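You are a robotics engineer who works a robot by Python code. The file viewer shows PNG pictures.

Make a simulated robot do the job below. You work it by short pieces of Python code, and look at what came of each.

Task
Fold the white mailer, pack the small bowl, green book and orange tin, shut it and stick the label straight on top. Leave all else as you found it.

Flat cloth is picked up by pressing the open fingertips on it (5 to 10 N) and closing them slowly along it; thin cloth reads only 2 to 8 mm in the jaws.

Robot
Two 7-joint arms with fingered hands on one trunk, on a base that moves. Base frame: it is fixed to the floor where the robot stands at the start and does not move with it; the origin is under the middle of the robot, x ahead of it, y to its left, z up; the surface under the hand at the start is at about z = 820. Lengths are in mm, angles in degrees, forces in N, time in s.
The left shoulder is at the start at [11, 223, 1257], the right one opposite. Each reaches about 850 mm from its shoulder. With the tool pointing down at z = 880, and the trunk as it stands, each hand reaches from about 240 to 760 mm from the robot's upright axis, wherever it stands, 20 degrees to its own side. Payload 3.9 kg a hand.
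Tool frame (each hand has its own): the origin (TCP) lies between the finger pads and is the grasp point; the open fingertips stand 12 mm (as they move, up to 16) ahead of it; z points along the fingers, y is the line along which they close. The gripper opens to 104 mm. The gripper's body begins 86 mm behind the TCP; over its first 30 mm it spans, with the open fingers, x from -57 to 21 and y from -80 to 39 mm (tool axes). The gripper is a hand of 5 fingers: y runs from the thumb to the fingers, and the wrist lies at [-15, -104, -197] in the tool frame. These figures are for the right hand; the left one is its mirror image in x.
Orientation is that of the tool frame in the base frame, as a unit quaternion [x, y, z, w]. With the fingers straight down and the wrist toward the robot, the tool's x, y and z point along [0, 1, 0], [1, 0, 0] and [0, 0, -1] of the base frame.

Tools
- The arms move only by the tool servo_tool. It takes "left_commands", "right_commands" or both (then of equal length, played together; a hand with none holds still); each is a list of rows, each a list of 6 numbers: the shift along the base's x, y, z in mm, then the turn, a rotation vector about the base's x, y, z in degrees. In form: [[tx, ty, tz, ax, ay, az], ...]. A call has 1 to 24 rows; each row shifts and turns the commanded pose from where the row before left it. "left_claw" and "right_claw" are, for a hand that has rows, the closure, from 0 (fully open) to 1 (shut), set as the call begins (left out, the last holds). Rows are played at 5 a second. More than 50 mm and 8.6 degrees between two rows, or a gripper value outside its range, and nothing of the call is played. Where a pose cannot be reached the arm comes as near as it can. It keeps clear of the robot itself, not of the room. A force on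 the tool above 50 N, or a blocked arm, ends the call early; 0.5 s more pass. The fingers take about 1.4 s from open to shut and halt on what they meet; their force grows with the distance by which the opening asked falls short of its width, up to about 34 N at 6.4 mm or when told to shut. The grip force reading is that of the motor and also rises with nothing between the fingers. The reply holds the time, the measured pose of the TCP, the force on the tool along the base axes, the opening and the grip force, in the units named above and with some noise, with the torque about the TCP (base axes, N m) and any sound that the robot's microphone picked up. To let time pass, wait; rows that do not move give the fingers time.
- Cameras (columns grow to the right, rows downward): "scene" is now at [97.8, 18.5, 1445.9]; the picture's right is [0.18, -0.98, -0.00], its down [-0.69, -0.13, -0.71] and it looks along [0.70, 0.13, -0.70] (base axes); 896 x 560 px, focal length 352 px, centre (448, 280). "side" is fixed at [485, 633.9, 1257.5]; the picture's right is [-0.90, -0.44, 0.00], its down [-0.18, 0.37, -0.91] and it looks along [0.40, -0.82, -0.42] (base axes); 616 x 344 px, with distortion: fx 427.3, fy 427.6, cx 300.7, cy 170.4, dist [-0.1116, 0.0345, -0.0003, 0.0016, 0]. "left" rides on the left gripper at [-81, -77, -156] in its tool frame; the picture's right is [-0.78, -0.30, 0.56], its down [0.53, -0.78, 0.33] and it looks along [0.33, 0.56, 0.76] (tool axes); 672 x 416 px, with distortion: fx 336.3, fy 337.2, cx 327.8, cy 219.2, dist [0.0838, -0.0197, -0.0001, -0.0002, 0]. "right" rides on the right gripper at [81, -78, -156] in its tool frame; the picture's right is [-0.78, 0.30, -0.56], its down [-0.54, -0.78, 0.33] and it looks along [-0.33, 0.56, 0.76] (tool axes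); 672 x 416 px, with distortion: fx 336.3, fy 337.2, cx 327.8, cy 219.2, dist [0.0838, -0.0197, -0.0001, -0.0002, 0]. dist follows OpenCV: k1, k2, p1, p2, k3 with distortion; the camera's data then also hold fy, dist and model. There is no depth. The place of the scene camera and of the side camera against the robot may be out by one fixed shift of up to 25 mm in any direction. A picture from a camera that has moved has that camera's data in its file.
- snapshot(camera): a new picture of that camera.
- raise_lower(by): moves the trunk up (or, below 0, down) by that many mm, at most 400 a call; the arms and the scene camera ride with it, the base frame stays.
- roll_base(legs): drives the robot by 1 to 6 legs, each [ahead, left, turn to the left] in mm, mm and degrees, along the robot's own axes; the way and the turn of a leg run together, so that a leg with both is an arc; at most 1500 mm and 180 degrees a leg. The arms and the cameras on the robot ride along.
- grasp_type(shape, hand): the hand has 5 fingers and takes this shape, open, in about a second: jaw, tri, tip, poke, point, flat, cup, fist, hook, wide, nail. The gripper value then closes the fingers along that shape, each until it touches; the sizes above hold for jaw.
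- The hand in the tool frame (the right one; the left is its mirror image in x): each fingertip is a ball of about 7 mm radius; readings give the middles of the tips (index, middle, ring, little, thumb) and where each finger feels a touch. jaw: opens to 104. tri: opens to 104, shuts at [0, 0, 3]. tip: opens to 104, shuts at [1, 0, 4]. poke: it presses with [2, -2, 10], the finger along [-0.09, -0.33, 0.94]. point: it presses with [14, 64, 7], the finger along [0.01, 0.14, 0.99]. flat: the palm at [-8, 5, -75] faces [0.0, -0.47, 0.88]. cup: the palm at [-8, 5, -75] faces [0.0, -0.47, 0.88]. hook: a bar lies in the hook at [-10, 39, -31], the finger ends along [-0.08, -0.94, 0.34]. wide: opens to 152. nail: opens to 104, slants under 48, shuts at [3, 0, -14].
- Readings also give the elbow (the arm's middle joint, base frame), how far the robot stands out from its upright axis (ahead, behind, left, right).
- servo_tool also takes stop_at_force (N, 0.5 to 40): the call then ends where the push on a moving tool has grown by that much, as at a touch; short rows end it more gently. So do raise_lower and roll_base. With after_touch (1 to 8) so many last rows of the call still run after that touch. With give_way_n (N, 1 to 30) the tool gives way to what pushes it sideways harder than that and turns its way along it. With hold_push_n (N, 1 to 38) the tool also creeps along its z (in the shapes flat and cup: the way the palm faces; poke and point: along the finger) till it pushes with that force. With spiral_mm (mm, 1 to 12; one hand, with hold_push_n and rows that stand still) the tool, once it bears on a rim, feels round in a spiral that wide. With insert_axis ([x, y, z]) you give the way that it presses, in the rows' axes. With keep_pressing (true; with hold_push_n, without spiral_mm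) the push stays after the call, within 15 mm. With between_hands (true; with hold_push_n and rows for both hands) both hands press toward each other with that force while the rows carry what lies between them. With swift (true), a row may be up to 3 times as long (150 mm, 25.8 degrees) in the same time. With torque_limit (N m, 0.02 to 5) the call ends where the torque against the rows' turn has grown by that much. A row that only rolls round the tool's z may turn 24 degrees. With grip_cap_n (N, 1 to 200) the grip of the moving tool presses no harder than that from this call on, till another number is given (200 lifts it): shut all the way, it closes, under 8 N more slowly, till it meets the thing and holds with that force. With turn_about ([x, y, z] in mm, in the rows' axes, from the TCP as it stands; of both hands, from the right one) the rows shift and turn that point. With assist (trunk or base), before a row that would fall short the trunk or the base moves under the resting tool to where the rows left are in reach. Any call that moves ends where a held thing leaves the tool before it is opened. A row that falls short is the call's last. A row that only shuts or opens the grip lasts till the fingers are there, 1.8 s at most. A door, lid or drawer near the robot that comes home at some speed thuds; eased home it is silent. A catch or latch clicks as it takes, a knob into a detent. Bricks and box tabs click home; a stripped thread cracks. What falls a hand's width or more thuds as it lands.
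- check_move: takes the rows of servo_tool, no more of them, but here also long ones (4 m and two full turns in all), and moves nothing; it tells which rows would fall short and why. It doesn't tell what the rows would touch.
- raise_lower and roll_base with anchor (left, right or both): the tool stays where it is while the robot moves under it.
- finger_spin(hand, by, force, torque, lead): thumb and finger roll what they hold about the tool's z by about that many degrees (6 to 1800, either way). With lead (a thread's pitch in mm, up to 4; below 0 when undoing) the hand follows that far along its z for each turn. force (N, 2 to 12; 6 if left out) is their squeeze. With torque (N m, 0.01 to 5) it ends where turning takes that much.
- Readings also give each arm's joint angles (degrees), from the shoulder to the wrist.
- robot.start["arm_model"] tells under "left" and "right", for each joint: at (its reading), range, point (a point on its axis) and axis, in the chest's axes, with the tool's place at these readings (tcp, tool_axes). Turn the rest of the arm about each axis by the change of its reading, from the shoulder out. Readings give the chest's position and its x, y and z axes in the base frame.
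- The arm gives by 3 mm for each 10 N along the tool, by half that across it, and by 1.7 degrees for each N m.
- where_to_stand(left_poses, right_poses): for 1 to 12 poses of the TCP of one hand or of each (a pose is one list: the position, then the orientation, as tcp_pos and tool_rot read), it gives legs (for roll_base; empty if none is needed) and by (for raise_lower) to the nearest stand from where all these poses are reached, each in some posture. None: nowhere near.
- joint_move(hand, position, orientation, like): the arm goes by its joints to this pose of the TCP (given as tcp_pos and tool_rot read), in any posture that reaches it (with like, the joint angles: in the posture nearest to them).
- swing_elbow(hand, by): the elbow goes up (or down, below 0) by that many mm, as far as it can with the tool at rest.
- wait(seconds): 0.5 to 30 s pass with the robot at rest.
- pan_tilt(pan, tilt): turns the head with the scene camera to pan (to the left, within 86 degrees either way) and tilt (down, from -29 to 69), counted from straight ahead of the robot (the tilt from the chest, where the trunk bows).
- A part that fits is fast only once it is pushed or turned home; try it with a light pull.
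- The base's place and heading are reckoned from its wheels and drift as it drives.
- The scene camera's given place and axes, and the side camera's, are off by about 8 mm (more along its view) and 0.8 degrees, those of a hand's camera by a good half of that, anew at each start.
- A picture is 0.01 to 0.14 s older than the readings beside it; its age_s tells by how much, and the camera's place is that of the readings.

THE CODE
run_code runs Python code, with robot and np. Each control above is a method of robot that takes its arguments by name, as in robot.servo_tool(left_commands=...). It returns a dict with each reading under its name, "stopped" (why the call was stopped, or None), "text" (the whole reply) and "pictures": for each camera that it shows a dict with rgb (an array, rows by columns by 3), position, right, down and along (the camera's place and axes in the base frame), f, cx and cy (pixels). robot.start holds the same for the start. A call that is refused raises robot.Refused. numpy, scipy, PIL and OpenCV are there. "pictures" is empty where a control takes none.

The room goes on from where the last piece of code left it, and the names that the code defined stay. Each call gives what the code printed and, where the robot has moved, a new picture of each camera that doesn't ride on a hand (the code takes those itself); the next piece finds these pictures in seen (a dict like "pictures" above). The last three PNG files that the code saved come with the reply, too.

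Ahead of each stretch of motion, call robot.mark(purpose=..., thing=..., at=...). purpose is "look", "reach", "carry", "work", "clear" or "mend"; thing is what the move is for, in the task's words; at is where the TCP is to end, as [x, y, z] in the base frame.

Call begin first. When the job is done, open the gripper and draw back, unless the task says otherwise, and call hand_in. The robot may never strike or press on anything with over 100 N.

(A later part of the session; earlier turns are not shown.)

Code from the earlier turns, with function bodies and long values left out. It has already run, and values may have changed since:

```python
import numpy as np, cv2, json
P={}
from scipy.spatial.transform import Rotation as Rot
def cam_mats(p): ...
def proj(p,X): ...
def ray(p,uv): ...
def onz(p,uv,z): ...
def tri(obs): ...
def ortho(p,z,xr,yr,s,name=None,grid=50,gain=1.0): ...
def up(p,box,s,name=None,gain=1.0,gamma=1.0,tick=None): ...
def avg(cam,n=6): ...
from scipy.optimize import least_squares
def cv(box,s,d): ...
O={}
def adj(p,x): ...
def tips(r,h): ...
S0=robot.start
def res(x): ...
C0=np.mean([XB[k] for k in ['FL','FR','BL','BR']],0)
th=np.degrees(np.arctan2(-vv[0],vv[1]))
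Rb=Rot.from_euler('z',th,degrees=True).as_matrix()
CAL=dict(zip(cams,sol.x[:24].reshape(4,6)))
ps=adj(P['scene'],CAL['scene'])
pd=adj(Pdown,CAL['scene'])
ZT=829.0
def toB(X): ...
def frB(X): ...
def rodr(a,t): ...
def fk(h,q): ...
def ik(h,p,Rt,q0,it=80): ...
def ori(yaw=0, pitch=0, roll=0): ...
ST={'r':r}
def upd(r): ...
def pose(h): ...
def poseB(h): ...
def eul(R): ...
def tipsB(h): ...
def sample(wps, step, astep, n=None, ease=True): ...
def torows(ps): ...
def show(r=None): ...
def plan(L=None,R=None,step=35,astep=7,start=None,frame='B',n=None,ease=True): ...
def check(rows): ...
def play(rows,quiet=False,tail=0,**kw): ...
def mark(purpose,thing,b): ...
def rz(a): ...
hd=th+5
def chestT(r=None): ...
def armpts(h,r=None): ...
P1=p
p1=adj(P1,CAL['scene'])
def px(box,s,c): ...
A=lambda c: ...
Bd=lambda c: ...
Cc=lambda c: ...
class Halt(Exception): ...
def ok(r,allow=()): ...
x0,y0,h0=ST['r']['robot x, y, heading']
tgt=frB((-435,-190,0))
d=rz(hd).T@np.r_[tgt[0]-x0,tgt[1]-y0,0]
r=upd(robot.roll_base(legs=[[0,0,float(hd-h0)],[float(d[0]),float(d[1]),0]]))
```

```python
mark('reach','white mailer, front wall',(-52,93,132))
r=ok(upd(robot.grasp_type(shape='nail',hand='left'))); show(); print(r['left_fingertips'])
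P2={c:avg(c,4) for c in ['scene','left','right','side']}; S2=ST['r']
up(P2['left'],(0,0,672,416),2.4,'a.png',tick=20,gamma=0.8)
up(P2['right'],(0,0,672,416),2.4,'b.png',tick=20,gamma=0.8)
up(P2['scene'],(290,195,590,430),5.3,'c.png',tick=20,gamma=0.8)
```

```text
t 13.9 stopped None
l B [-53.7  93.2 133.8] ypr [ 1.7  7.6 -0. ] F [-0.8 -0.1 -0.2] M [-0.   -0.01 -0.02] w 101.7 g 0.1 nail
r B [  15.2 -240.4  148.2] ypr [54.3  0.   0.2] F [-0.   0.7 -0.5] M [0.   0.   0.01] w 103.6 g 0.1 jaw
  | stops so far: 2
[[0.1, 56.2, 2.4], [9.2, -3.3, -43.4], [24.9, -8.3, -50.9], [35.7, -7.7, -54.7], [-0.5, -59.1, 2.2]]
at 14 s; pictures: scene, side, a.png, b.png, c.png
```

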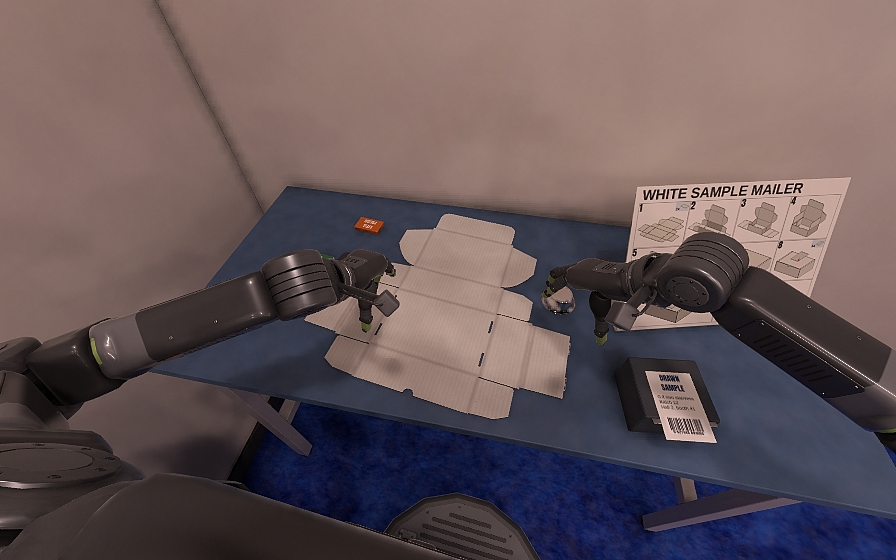

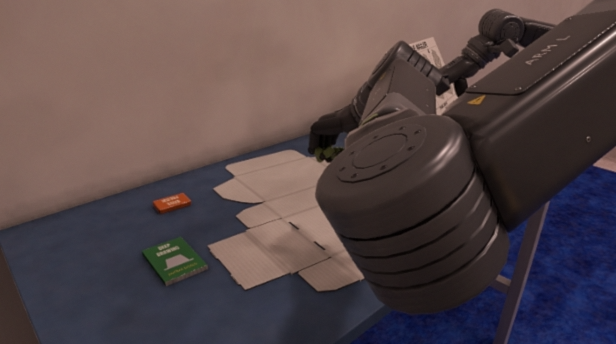

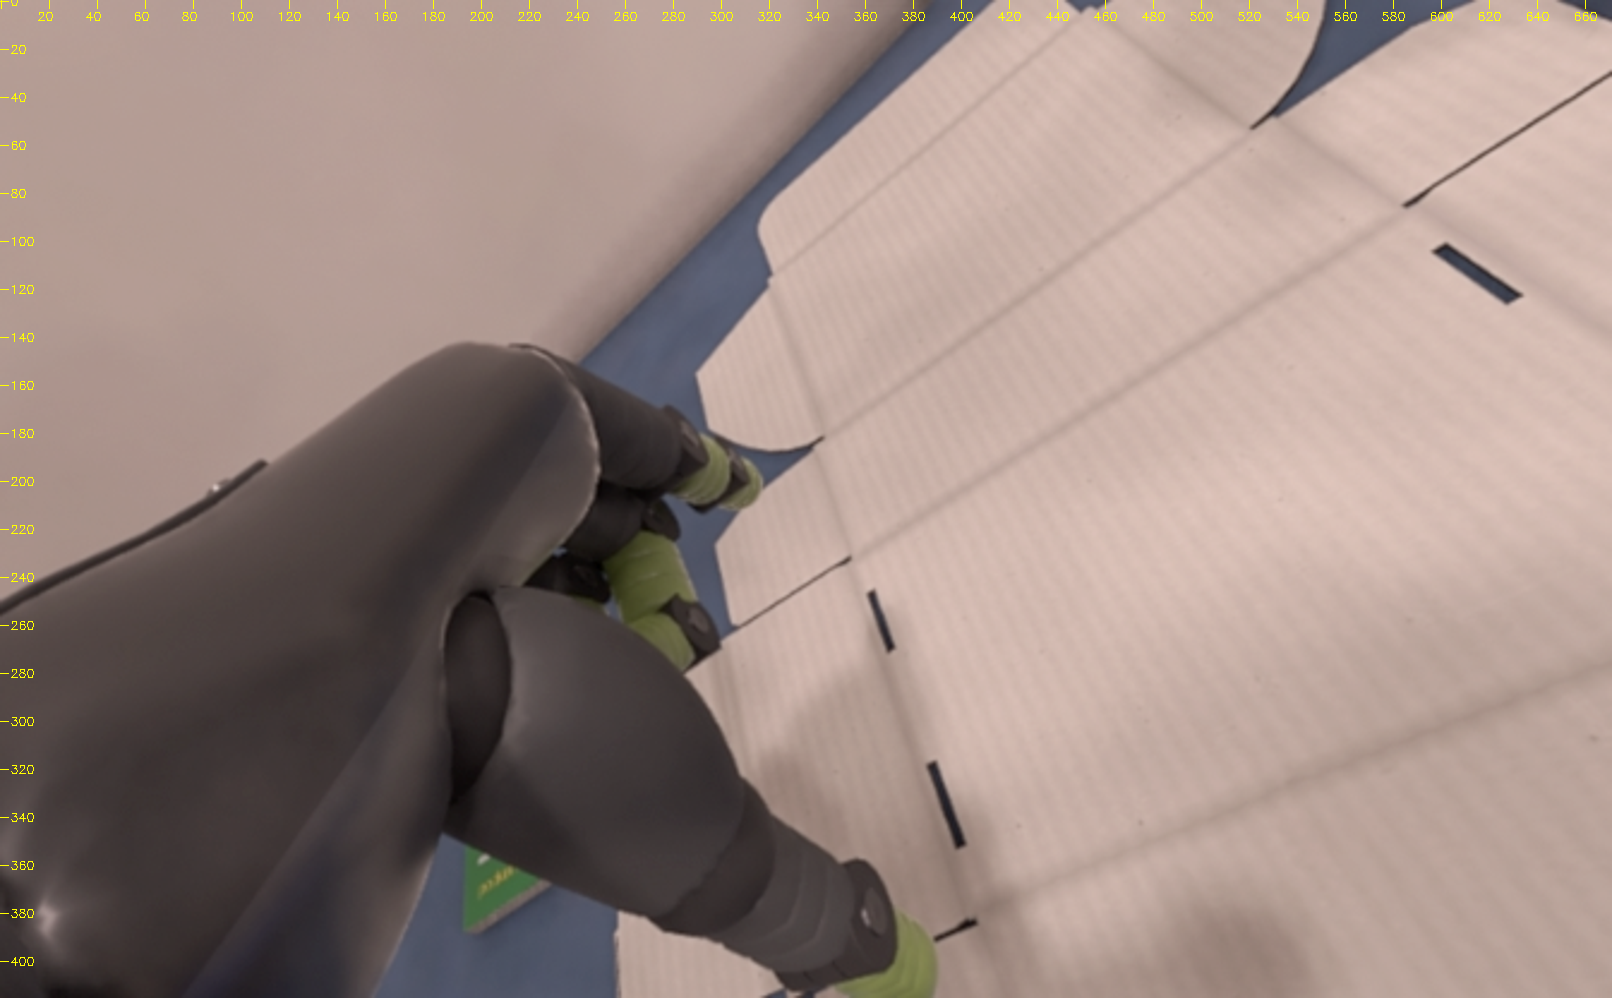

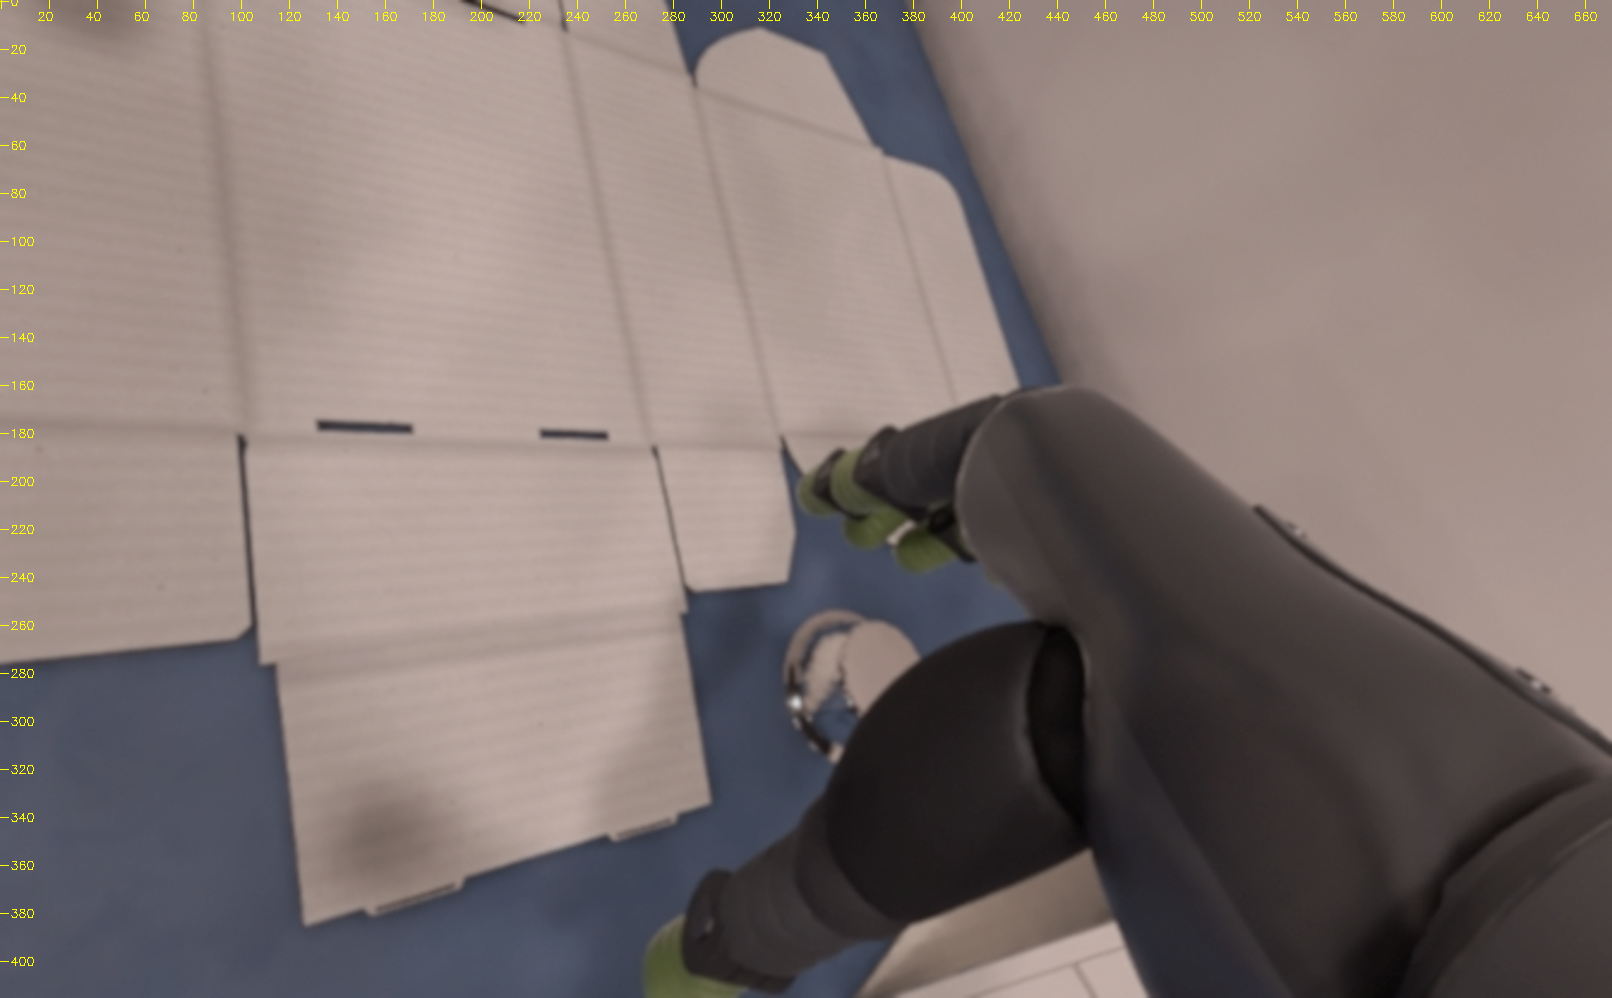

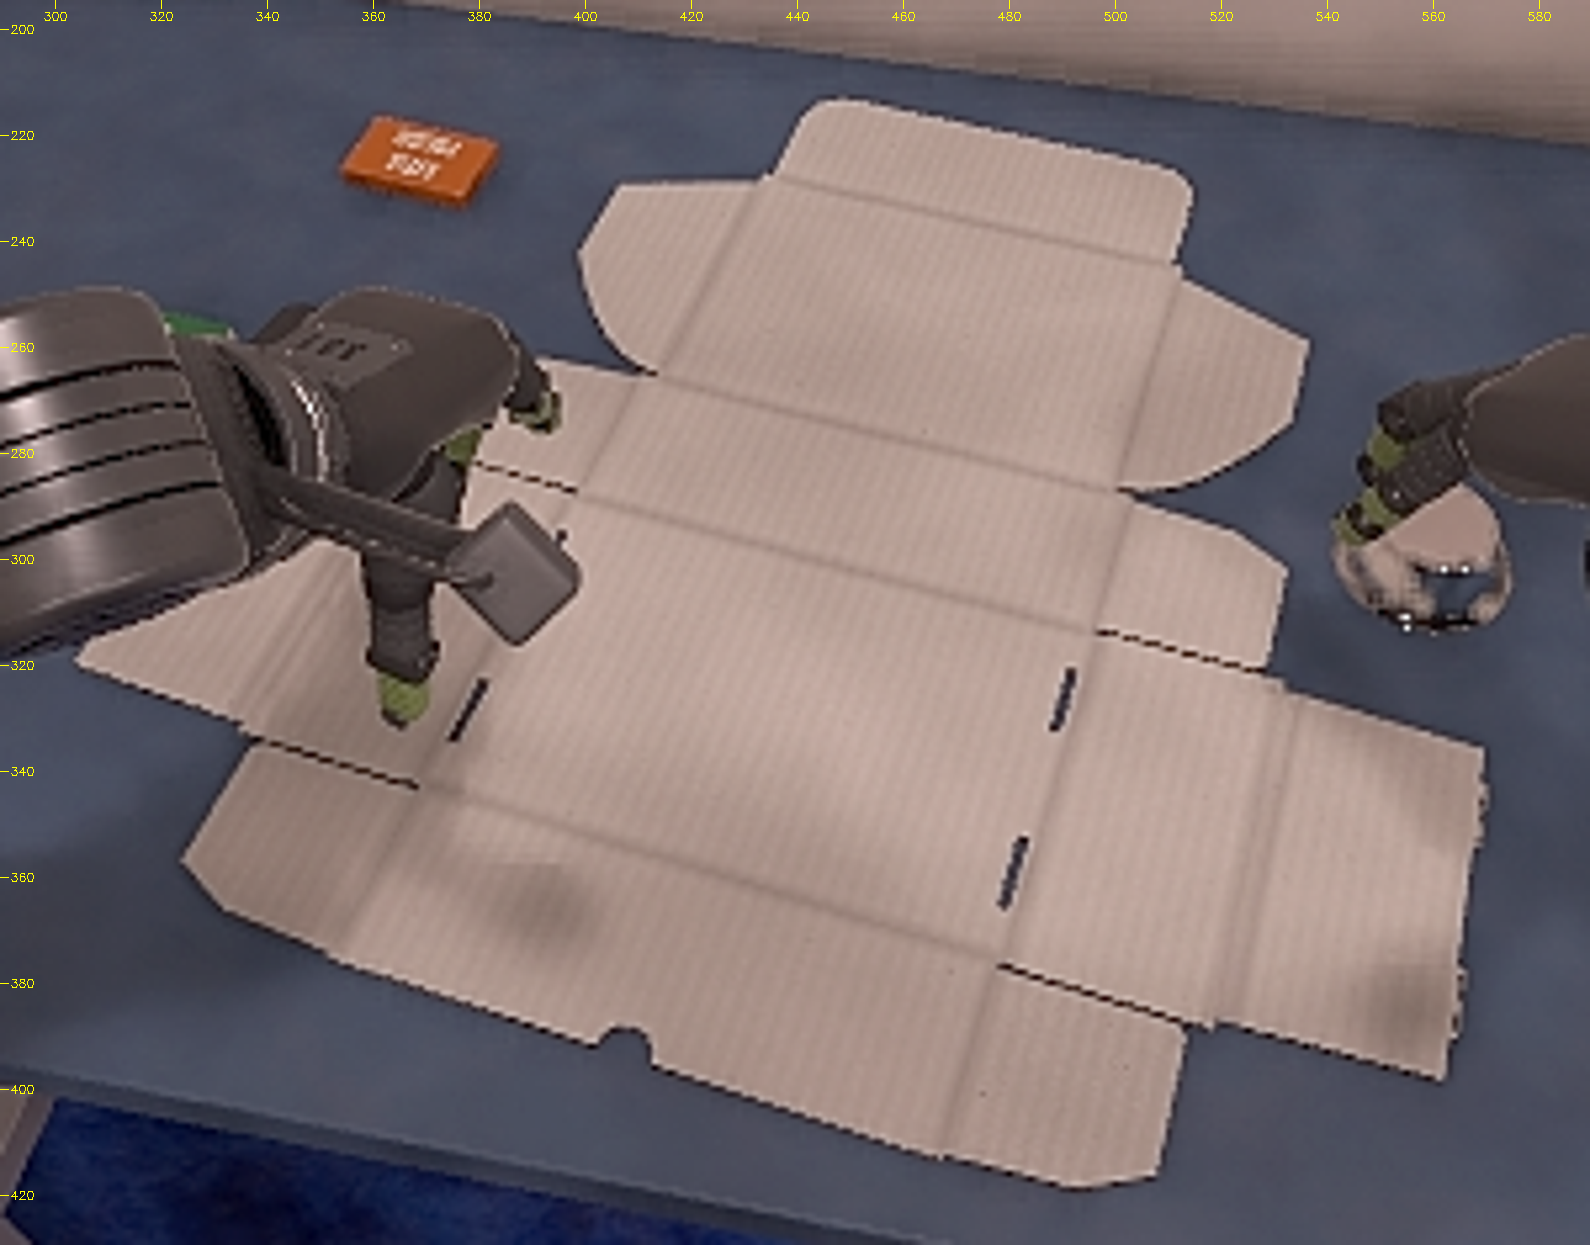

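```python
O2={}
O2['left']=cv((0,0),2.4,dict(BL=(850,558),FL=(976,921),BR=(1404,206),sL2=(881,621),sL1=(946,804),sR2=(1478,273),lhL=(824,437),lhR=(1251,129),dLt=(696,374),beLo=(715,546)))
O2['right']=cv((0,0),2.4,dict(FR=(240,434),BR=(654,445),BL=(565,31),sR1=(365,427),sR2=(574,434),lhR=(782,435),lhL=(696,88),dLt=(826,54),oRf=(260,665),oRb=(688,612),iRf=(304,926),iRb=(712,803),beRo=(789,582)))
O2['scene']=cv((290,195),5.3,dict(FL=(419,787),FR=(998,965),BR=(1096,632),BL=(578,491),sL1=(469,710),sR1=(1013,873),sR2=(1063,700),feLo=(181,859),feLc=(224,908),feRo=(1158,1175),feRc=(1078,1190),nL=(597,1045),nR=(652,1066),iLf=(74,662),iRf=(1445,1080),iRb=(1484,748),oRf=(1213,1029),oRb=(1284,680),beRo=(1288,571),lhL=(658,374),lhR=(1116,489),dLt=(620,185),dL2=(578,254),dRt=(1310,343),dR2=(1294,421)))
# symmetric flat model: name -> (key, sign u, sign v)
SY=dict(FL=('c',-1,1),FR=('c',-1,-1),BL=('c',1,1),BR=('c',1,-1),sL1=('s',-1,1),sL2=('s',1,1),sR1=('s',-1,-1),sR2=('s',1,-1),feLo=('eo',-1,1),feRo=('eo',-1,-1),beLo=('eo',1,1),beRo=('eo',1,-1),feLc=('ec',-1,1),feRc=('ec',-1,-1),fwL=('fw',-1,1),fwR=('fw',-1,-1),nL=('n',-1,1),nR=('n',-1,-1),iLf=('i',-1,1),iLb=('i',1,1),iRf=('i',-1,-1),iRb=('i',1,-1),oLf=('o',-1,1),oLb=('o',1,1),oRf=('o',-1,-1),oRb=('o',1,-1),lhL=('lh',1,1),lhR=('lh',1,-1),lfL=('lf',1,1),lfR=('lf',1,-1),dLt=('dt',1,1),dRt=('dt',1,-1),dL2=('d2',1,1),dR2=('d2',1,-1))
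keys=['c','s','eo','ec','fw','n','i','o','lh','lf','dt','d2']
m0=np.array([[76.7,116.5],[39.7,112],[133,186],[146,161],[150,116],[150,11],[69,274],[77,194],[152,108],[299,105],[266,174],[213,174]])
def cadj(p,x,shift=None):
    R=np.array([p['right'],p['down'],p['along']]).T
    q=dict(p); q['position']=np.array(p['position'])+R@x[:3]+(0 if shift is None else shift); R2=R@Rot.from_rotvec(np.radians(x[3:6])).as_matrix()
    q['right'],q['down'],q['along']=R2.T; return q
tipobs=[('left',P['left'],tips(S0,'left')[:3],[((466)/4+199.5,176/4+149.5),(377/4+199.5,238/4+149.5),(288/4+199.5,280/4+149.5)]),
        ('right',P['right'],tips(S0,'right')[:3],[((1248-880)/4+249.5,222/4+149.5),((1325-880)/4+249.5,277/4+149.5),((1411-880)/4+249.5,317/4+149.5)])]
def res(x,full=False):
    cal=dict(zip(['scene','left','right','side'],x[:24].reshape(4,6))); b0=x[24:28]; b1=x[28:32]; m=dict(zip(keys,x[32:56].reshape(-1,2))); out=[]
    for Pk,Ok,b in [(P,O,b0),(P2,O2,b1)]:
        for c in Ok:
            X=np.array([[m[SY[k][0]][0]*SY[k][1],m[SY[k][0]][1]*SY[k][2],0] for k in Ok[c]])@rz(b[3]).T+b[:3]
            e=(proj(cadj(Pk[c],cal[c]),X)-np.array(list(Ok[c].values())))
            if full: print(c,np.sqrt((e**2).mean()).round(2))
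            out.append(e.ravel()/0.5)
    for c,p,X,uv in tipobs:
        e=proj(cadj(p,cal[c]),X)-np.array(uv)
        if full: print('tips',c,e.round(1).tolist())
        out.append(e.ravel()/1.5)
    for c in cal: out+= [cal[c][:3]/(12 if c in('scene','side') else 3),cal[c][3:]/(0.6 if c in('scene','side') else 0.3)]
    out.append((b0-b1)/np.array([6,6,1.0,0.5]))
    return np.concatenate(out)
sol=least_squares(res,np.r_[np.zeros(24),C0,th,C0,th,m0.ravel()],loss='soft_l1'); res(sol.x,True)
CC=dict(zip(['scene','left','right','side'],sol.x[:24].reshape(4,6))); print({k:v.round(2).tolist() for k,v in CC.items()})
print(sol.x[24:32].round(2)); M=dict(zip(keys,sol.x[32:56].reshape(-1,2).round(1))); print(M)
cov=np.linalg.inv(sol.jac.T@sol.jac); print(np.sqrt(np.diag(cov))[24:34].round(2))
SOLX=sol.x.copy()
```

```text
scene 0.52
left 0.45
right 0.28
side 0.3
left 0.44
right 0.51
scene 0.37
tips left [[-2.2, -0.6], [0.3, -3.1], [-0.9, -1.8]]
tips right [[-1.5, -1.7], [-1.6, -2.3], [-2.1, -0.1]]
{'scene': [-10.95, 6.99, -29.37, 0.17, 0.25, 0.03], 'left': [0.53, 0.49, 9.76, -1.21, -0.55, 0.04], 'right': [2.53, 0.33, 1.13, 0.3, -0.12, -0.39], 'side': [-7.6, 10.57, -22.56, 0.06, -0.38, -0.46]}
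[719.77 -51.79 815.66 -28.34 716.25 -43.97 815.37 -27.67]
{'c': array([ 79.9, 120.9]), 's': array([ 41.3, 116.6]), 'eo': array([138.1, 193.8]), 'ec': array([151.2, 167.8]), 'fw': array([156.6, 121.3]), 'n': array([156.1,  11.9]), 'i': array([ 72.2, 284.4]), 'o': array([ 79.6, 202.5]), 'lh': array([158.1, 112.4]), 'lf': array([311. , 109.7]), 'dt': array([278.9, 181. ]), 'd2': array([224.1, 181.7])}
[1.58 0.77 1.92 0.14 1.22 0.67 1.85 0.15 0.4  0.53]
at 14 s; pictures: none, as the robot has not moved
```

```python
def setframe(x,y,z,t):
    global C0,Rb,ZT,th
    C0=np.array([x,y,z]); ZT=z; th=t; Rb=rz(t)
setframe(716.25,-44,816.,-27.67)
def cam(c,n=3):
    p=avg(c,n); return cadj(p,CC[c])
def elbow_pred(h,targets):
    # rough elbow path by minimal joint motion
    c,A=chestT(); q=np.array(ST['r'][h+'_joint angles'],float); out=[]
    for p,R in sample([pose(h)]+[(frB(p),Rb@o) for p,o in targets],30,7)[1:]:
        q,e,pts=ik(h,A.T@(p-c),A.T@R,q,it=10); out.append(A@pts[3]+c)
    out=np.array(out); return q.round(),out[-1].round(),out[:,2].min().round()
def go(L=None,R=None,step=35,astep=7,start=None,n=None,ease=True,chk=True,allow=(),**kw):
    rows=plan(L,R,step,astep,start,n=n,ease=ease)
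    if chk:
        N=len(next(iter(rows.values()))); cr=rows
        if N>24: cr=plan(L,R,step,astep,start,n=24,ease=False)
        c=robot.check_move(**cr)
        if 'every row is in reach' not in c['text']: print(c['text']); raise Halt('unreachable')
    return ok(play(rows,**kw),allow)
Lp=[((-150,70,55),ori(-10,10,0))]; Rp=[((15,-110,120),ori(75,0,0)),((15,-45,45),ori(85,0,0))]
print(elbow_pred('left',Lp),elbow_pred('right',Rp))
print(elbow_pred('left',Lp+[((-150,70,0),ori(-10,20,0))]))
check(plan(Lp,Rp))
```

```text
(array([ -4.,  68., -44., 132.,  -4., -46.,  67.]), array([ 460.,  465., 1143.]), np.float64(1126.0)) (array([ 56.,   4., -74.,  62.,  74., -52., -34.]), array([ 399., -327., 1098.]), np.float64(1098.0))
(array([-17.,  59., -38., 120., -34., -33.,  82.]), array([ 409.,  459., 1099.]), np.float64(1099.0))
CHECK: every row is in reach
left fingertips at the last pose, as now bent (base frame): [[659.0, 53.0, 879.0], [613.0, 101.0, 914.0], [618.0, 117.0, 920.0], [624.0, 126.0, 925.0], [570.0, 123.0, 860.0]]
right fingertips at the last pose, as now bent (base frame): [[734.0, -38.0, 858.0], [749.0, -47.0, 857.0], [764.0, -56.0, 861.0], [775.0, -65.0, 880.0], [676.0, -140.0, 859.0]]
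at 14 s; pictures: scene, side
```

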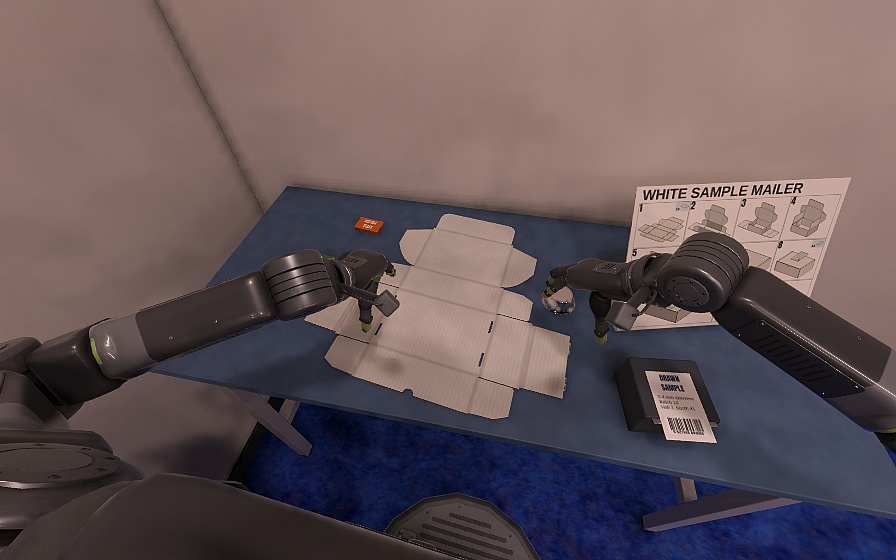

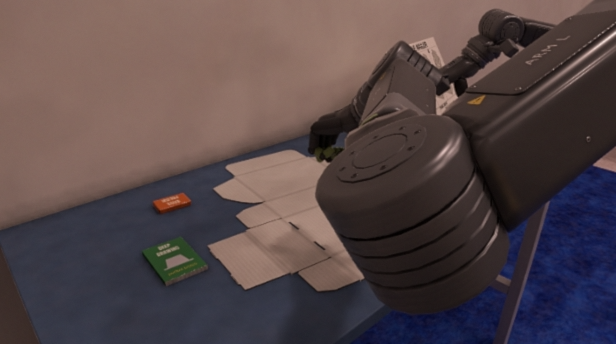

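```python
mark('reach','white mailer',(15,-45,13))
go(Lp,Rp,left_claw=0.68)
print(ST['r']['left_fingertips'],ST['r']['left_elbow'])
P3={c:avg(c,3) for c in ['left','right']}; S3=ST['r']
r=go(R=[((15,-45,2),ori(85,0,0))],step=4,ease=False,stop_at_force=4,allow=('force','touch','push'))
print(tipsB('right').round(1)); print(r['text'])
P4={c:avg(c,3) for c in ['left','right','scene']}; S4=ST['r']
up(P4['left'],(0,0,672,416),2.4,'a.png',tick=20,gamma=0.8)
up(P4['right'],(0,0,672,416),2.4,'b.png',tick=20,gamma=0.8)
up(P4['scene'],(290,260,590,450),5.3,'c.png',tick=20,gamma=0.8)
```

```text
t 17.0 stopped None
l B [-150.3   70.8   56.5] ypr [-9.9  9.7 -0.2] F [0.5 0.3 0.3] M [ 0.03 -0.04  0.  ] w 33.7 g 0.1 nail
r B [ 15.  -45.2  46.9] ypr [84.7 -0.3  0.2] F [ 0.6  0.4 -0.2] M [-0.02  0.01 -0.01] w 103.6 g 0.0 jaw
  | left joints allow a turn about the tool's z of: [30.0, -110.0]
  | right joints allow a turn about the tool's z of: [110.0, -40.0]
  | stops so far: 2
[[-1.7, 24.7, -14.1], [8.5, -3.5, -47.1], [24.6, -6.8, -55.3], [36.6, -7.9, -61.4], [-0.9, -24.2, -14.5]] [459.3, 464.1, 1141.2]
t 19.4 stopped stopped in row 10 (right hand): the force on the tool changed by as much as was asked; the commanded pose now lies on the row's line, as far along as the tool got
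l B [-150.4   71.    56.5] ypr [-9.9  9.7 -0.2] F [-0.6 -0.3  0. ] M [ 0.04  0.02 -0.02] w 33.7 g 0.1 nail
r B [ 15.2 -44.3  19. ] ypr [85.1  0.1 -0.2] F [-0.1 -0.   1.3] M [0.08 0.03 0.  ] w 103.7 g 0.1 jaw
  | right_touch: [-, [-7.9, 61.4, 11.5], -, -, -]
  | right joints allow a turn about the tool's z of: [100.0, -30.0]
  | stops so far: 2
  | stopped in row 10 (right hand): the force on the tool changed by as much as was asked; the commanded pose now lies on the row's line, as far along as the tool got
[[  14.6   13.5   16.3]
 [  31.9   13.7   15.2]
 [  48.1   11.4   19. ]
 [  63.     9.    37.8]
 [  10.4 -103.5   17.4]]
time: 19.4
left_tcp_pos: [616.0, 88.7, 872.5]
left_tool_rot: [0.894, 0.44, 0.036, 0.077]
left_contact_force: [-0.7, 0.0, 0.0]
left_moment: [0.04, 0.0, -0.02]
left_gripper_width: 33.7
left_grip_force: 0.1
left_shape: nail
left_fingertips: [[-1.7, 24.7, -14.1], [8.5, -3.5, -47.1], [24.6, -6.8, -55.3], [36.6, -7.9, -61.4], [-0.9, -24.2, -14.5]]
left_joint angles: [-4.2, 68.4, -42.7, 132.1, -2.8, -46.4, 66.4]
left_elbow: [459.3, 464.1, 1141.2]
right_tcp_pos: [709.1, -90.3, 835.0]
right_tool_rot: [0.28, 0.96, 0.0, 0.002]
right_contact_force: [-0.1, 0.0, 1.3]
right_moment: [0.08, -0.01, 0.0]
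right_gripper_width: 103.7
right_grip_force: 0.1
right_shape: jaw
right_fingertips: [[5.5, 57.6, 2.7], [-11.8, 59.2, 3.9], [-28.1, 58.3, 0.2], [-43.2, 57.2, -18.6], [-0.2, -59.4, 1.5]]
right_touch: [-, [-7.9, 61.4, 11.5], -, -, -]
right_joint angles: [52.9, 2.1, -72.2, 58.2, 72.6, -51.1, -38.0]
right_elbow: [395.9, -315.5, 1083.4]
right joints allow a turn about the tool's z of: [100.0, -30.0]
trunk travel left (down, up): [-391.0, 1.0]
robot x, y, heading: [232.5, -5.9, -24.2]
stands out: [535.0, 301.0, 600.0, 291.0]
chest position: [204.9, 6.7, 1276.8]
chest axes: [[0.9124, -0.4094, -0.0006], [0.4094, 0.9124, -0.0018], [0.0013, 0.0014, 1.0]]
head pan, tilt: [15.0, 50.0]
stops so far: 2
stopped in row 10 (right hand): the force on the tool changed by as much as was asked; the commanded pose now lies on the row's line, as far along as the tool got
at 19 s; pictures: scene, side, a.png, b.png, c.png
```

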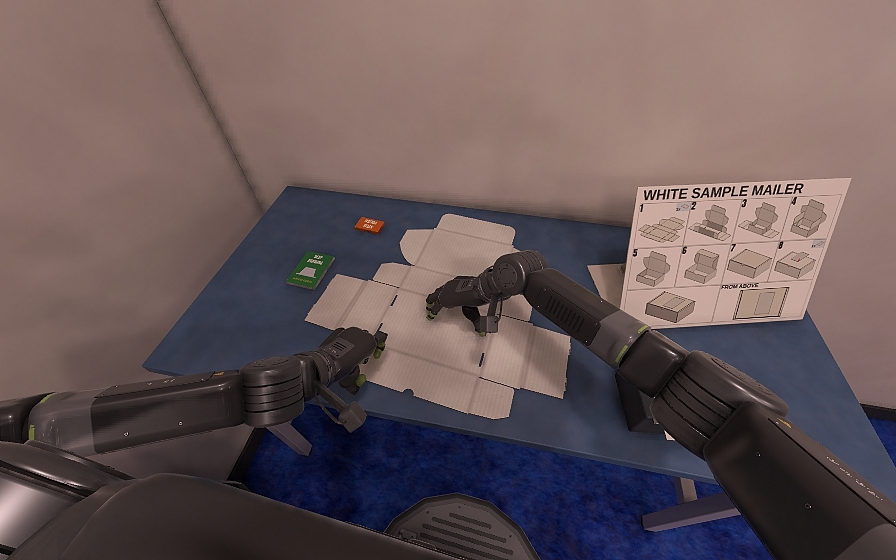

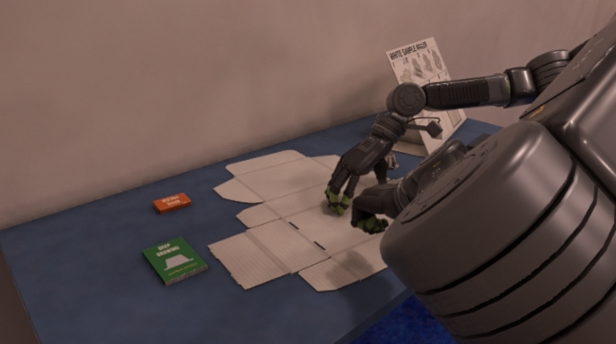

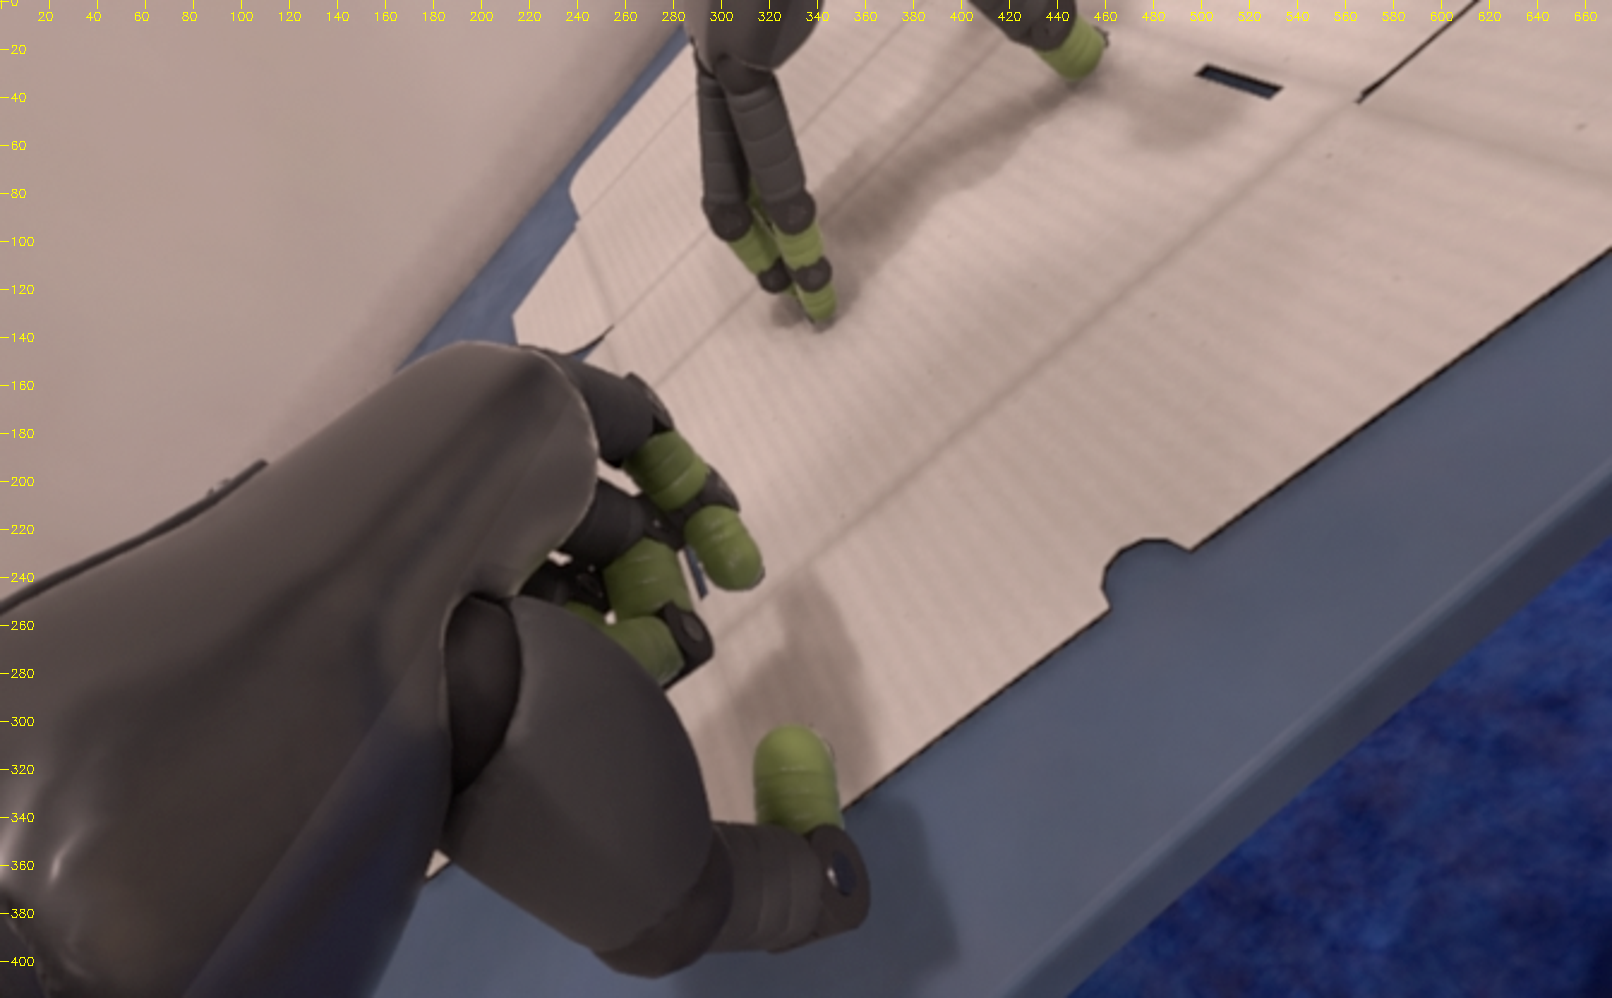

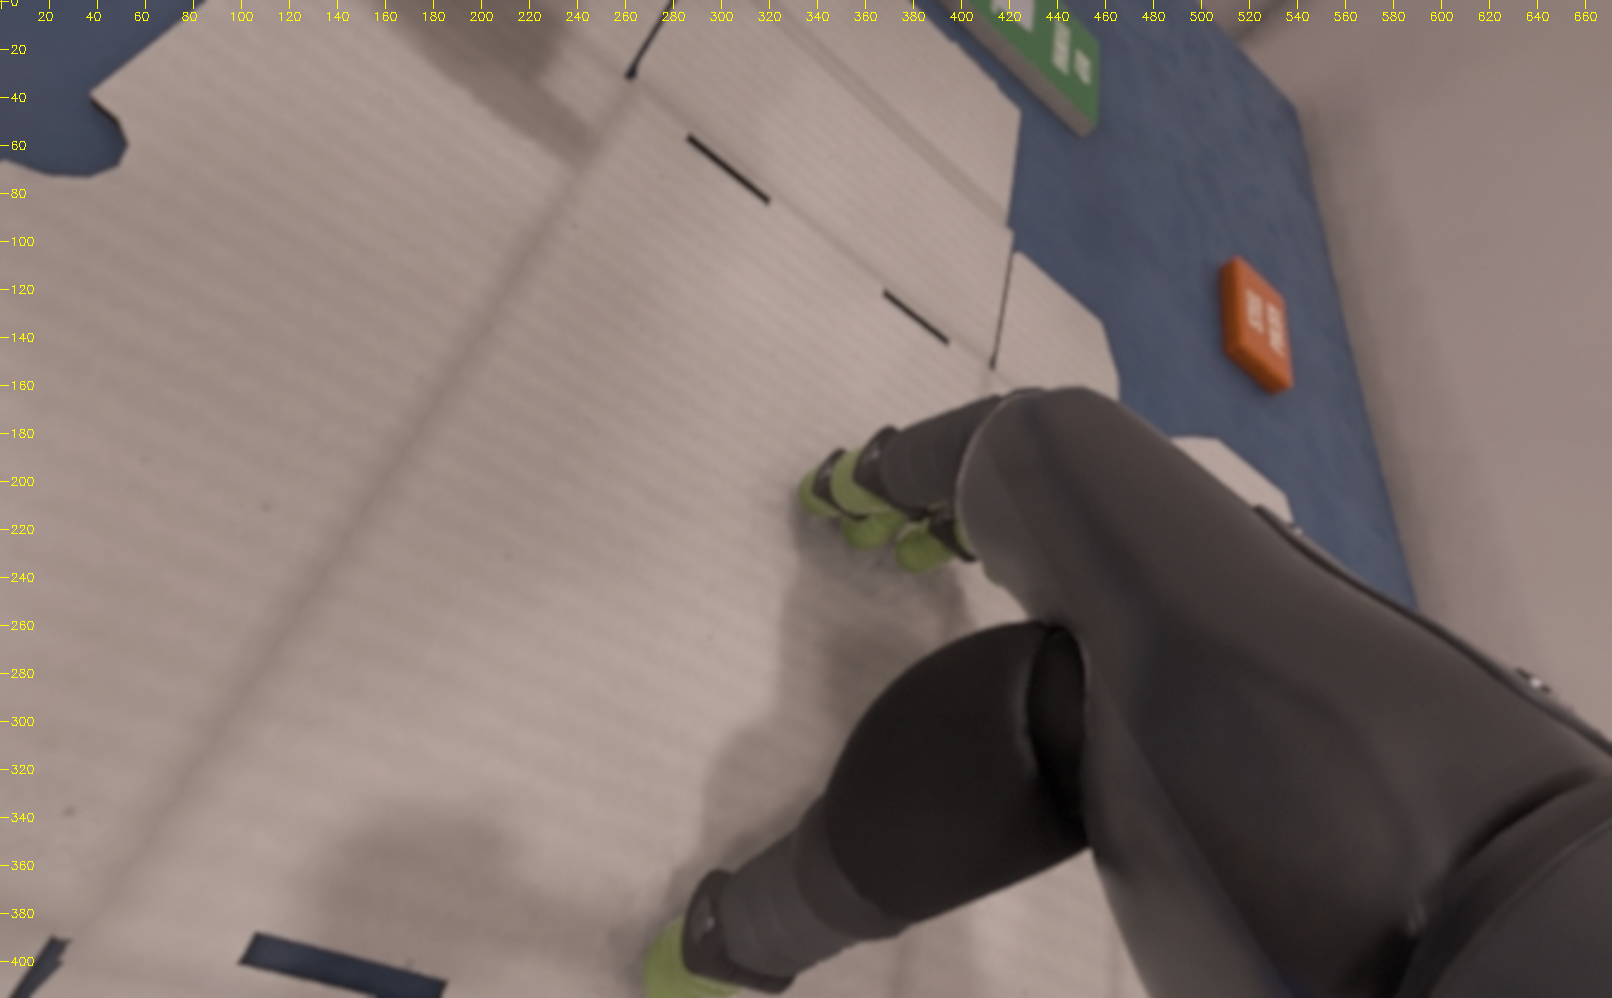

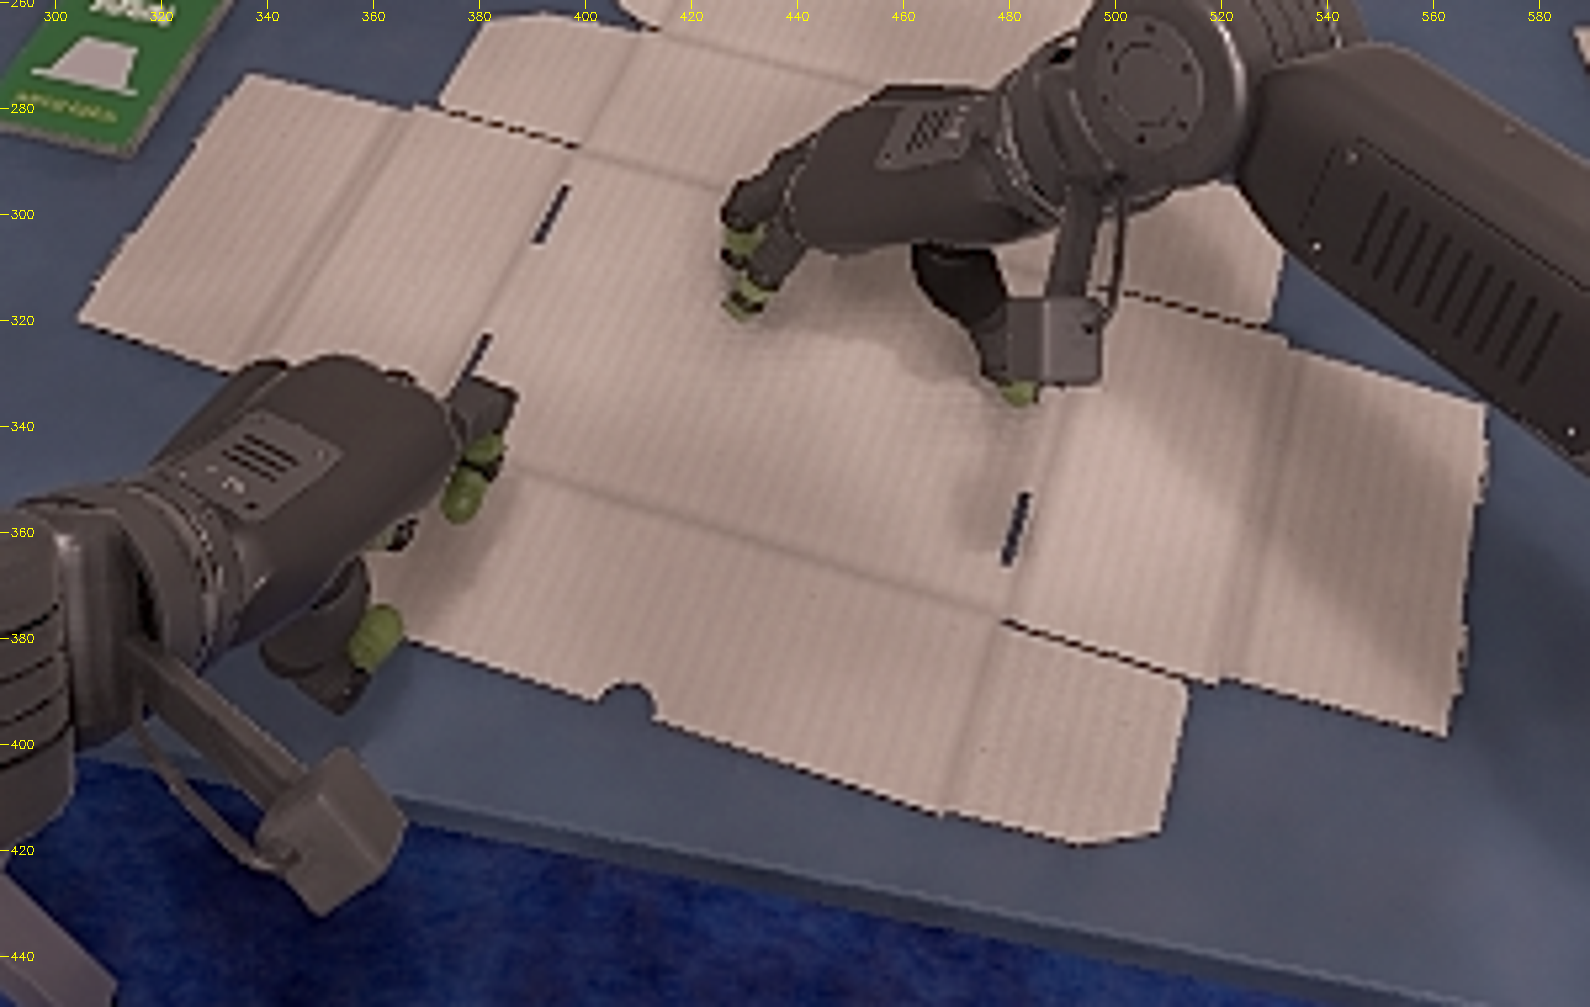

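```python
O4={}
O4['left']=cv((0,0),2.4,dict(FR=(1358,100),sR1=(1239,81),nL=(1109,609),nR=(1191,551),lhL=(613,326),dLt=(513,317)))
O4['right']=cv((0,0),2.4,dict(FL=(630,78),BL=(992,369),sL1=(728,169),sL2=(916,317),nL=(90,93),iLb=(1021,112),oLb=(1013,232),beLo=(1102,320),FR=(60,939)))
O4['scene']=cv((290,260),5.3,dict(FR=(1002,621),BL=(580,146),sL2=(552,214),sR1=(1015,528),feRo=(1161,830),nL=(598,701),nR=(654,719),iLf=(78,319),iLb=(246,73),iRf=(1447,737),iRb=(1486,405)))
tipobs2=[('left',P4['left'],tips(S4,'right')[[0,4]],[(818/2.4-.5,306/2.4-.5),(1077/2.4-.5,57/2.4-.5)]),
         ('scene',P4['scene'],tips(S4,'left')[[0,4]],[px((290,260),5.3,(460,505)),px((290,260),5.3,(385,621))]),
         ('left',P4['left'],tips(S4,'left')[[0,4]],[(735/2.4-.5,561/2.4-.5),(792/2.4-.5,762/2.4-.5)])]
def res(x,full=False):
    cal=dict(zip(['scene','left','right','side'],x[:24].reshape(4,6))); b0=x[24:28]; b1=x[28:32]; m=dict(zip(keys,x[32:56].reshape(-1,2))); out=[]
    for Pk,Ok,b in [(P,O,b0),(P2,O2,b1),(P4,O4,b1)]:
        for c in Ok:
            X=np.array([[m[SY[k][0]][0]*SY[k][1],m[SY[k][0]][1]*SY[k][2],0] for k in Ok[c]])@rz(b[3]).T+b[:3]
            e=(proj(cadj(Pk[c],cal[c]),X)-np.array(list(Ok[c].values())))
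            if full: print(c,np.sqrt((e**2).mean()).round(2))
            out.append(e.ravel()/0.7)
    for c,p,X,uv in tipobs+tipobs2:
        e=proj(cadj(p,cal[c]),X)-np.array(uv)
        if full: print('tips',c,e.round(1).tolist())
        out.append(e.ravel()/1.5)
    for c in cal: out+= [cal[c][:3]/(12 if c in('scene','side') else 4),cal[c][3:]/(0.6 if c in('scene','side') else 0.4)]
    out.append((b0-b1)/np.array([6,6,1.0,0.5])); out.append([(b1[2]-823.5)/0.2])
    return np.concatenate(out)
sol=least_squares(res,SOLX,loss='soft_l1'); res(sol.x,True)
CC=dict(zip(['scene','left','right','side'],sol.x[:24].reshape(4,6))); print({k:v.round(2).tolist() for k,v in CC.items()})
print(sol.x[24:32].round(2)); M=dict(zip(keys,sol.x[32:56].reshape(-1,2).round(1))); print(M)
SOLX=sol.x.copy()
pc=avg('scene',8)
up(pc,(610,170,860,335),6.3,'a.png',gamma=0.9)
up(P4['left'],(270,190,390,400),7,'b.png',gamma=0.6,tick=10)
```

```text
scene 0.78
left 0.49
right 0.3
side 0.3
left 0.41
right 0.75
scene 0.48
left 0.51
right 0.72
scene 0.42
tips left [[-2.7, 2.2], [-0.1, -0.3], [-1.2, 1.0]]
tips right [[0.2, 3.3], [-0.1, 2.3], [-0.9, 4.2]]
tips left [[1.9, -1.7], [1.5, -1.0]]
tips scene [[-0.5, -0.7], [-2.1, 1.1]]
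tips left [[-1.3, 1.9], [0.2, 4.9]]
{'scene': [-13.01, 9.45, -23.12, 0.39, 0.53, 0.25], 'left': [-0.24, 1.01, 8.38, -0.62, -0.24, 0.1], 'right': [0.76, -4.28, -1.91, -0.07, -0.0, -0.19], 'side': [-5.75, 6.38, -10.87, 0.06, -0.04, -0.28]}
[714.67 -51.87 822.91 -28.73 712.68 -45.23 823.43 -28.12]
{'c': array([ 78.4, 118.6]), 's': array([ 40.5, 114.4]), 'eo': array([135.5, 190.2]), 'ec': array([148.5, 164.7]), 'fw': array([153.9, 119.1]), 'n': array([153.2,  11.3]), 'i': array([ 71.1, 279.1]), 'o': array([ 78.4, 198.6]), 'lh': array([155.1, 110.2]), 'lf': array([305.2, 107.8]), 'dt': array([273.5, 177.6]), 'd2': array([220. , 178.4])}
at 19 s; pictures: a.png, b.png
```

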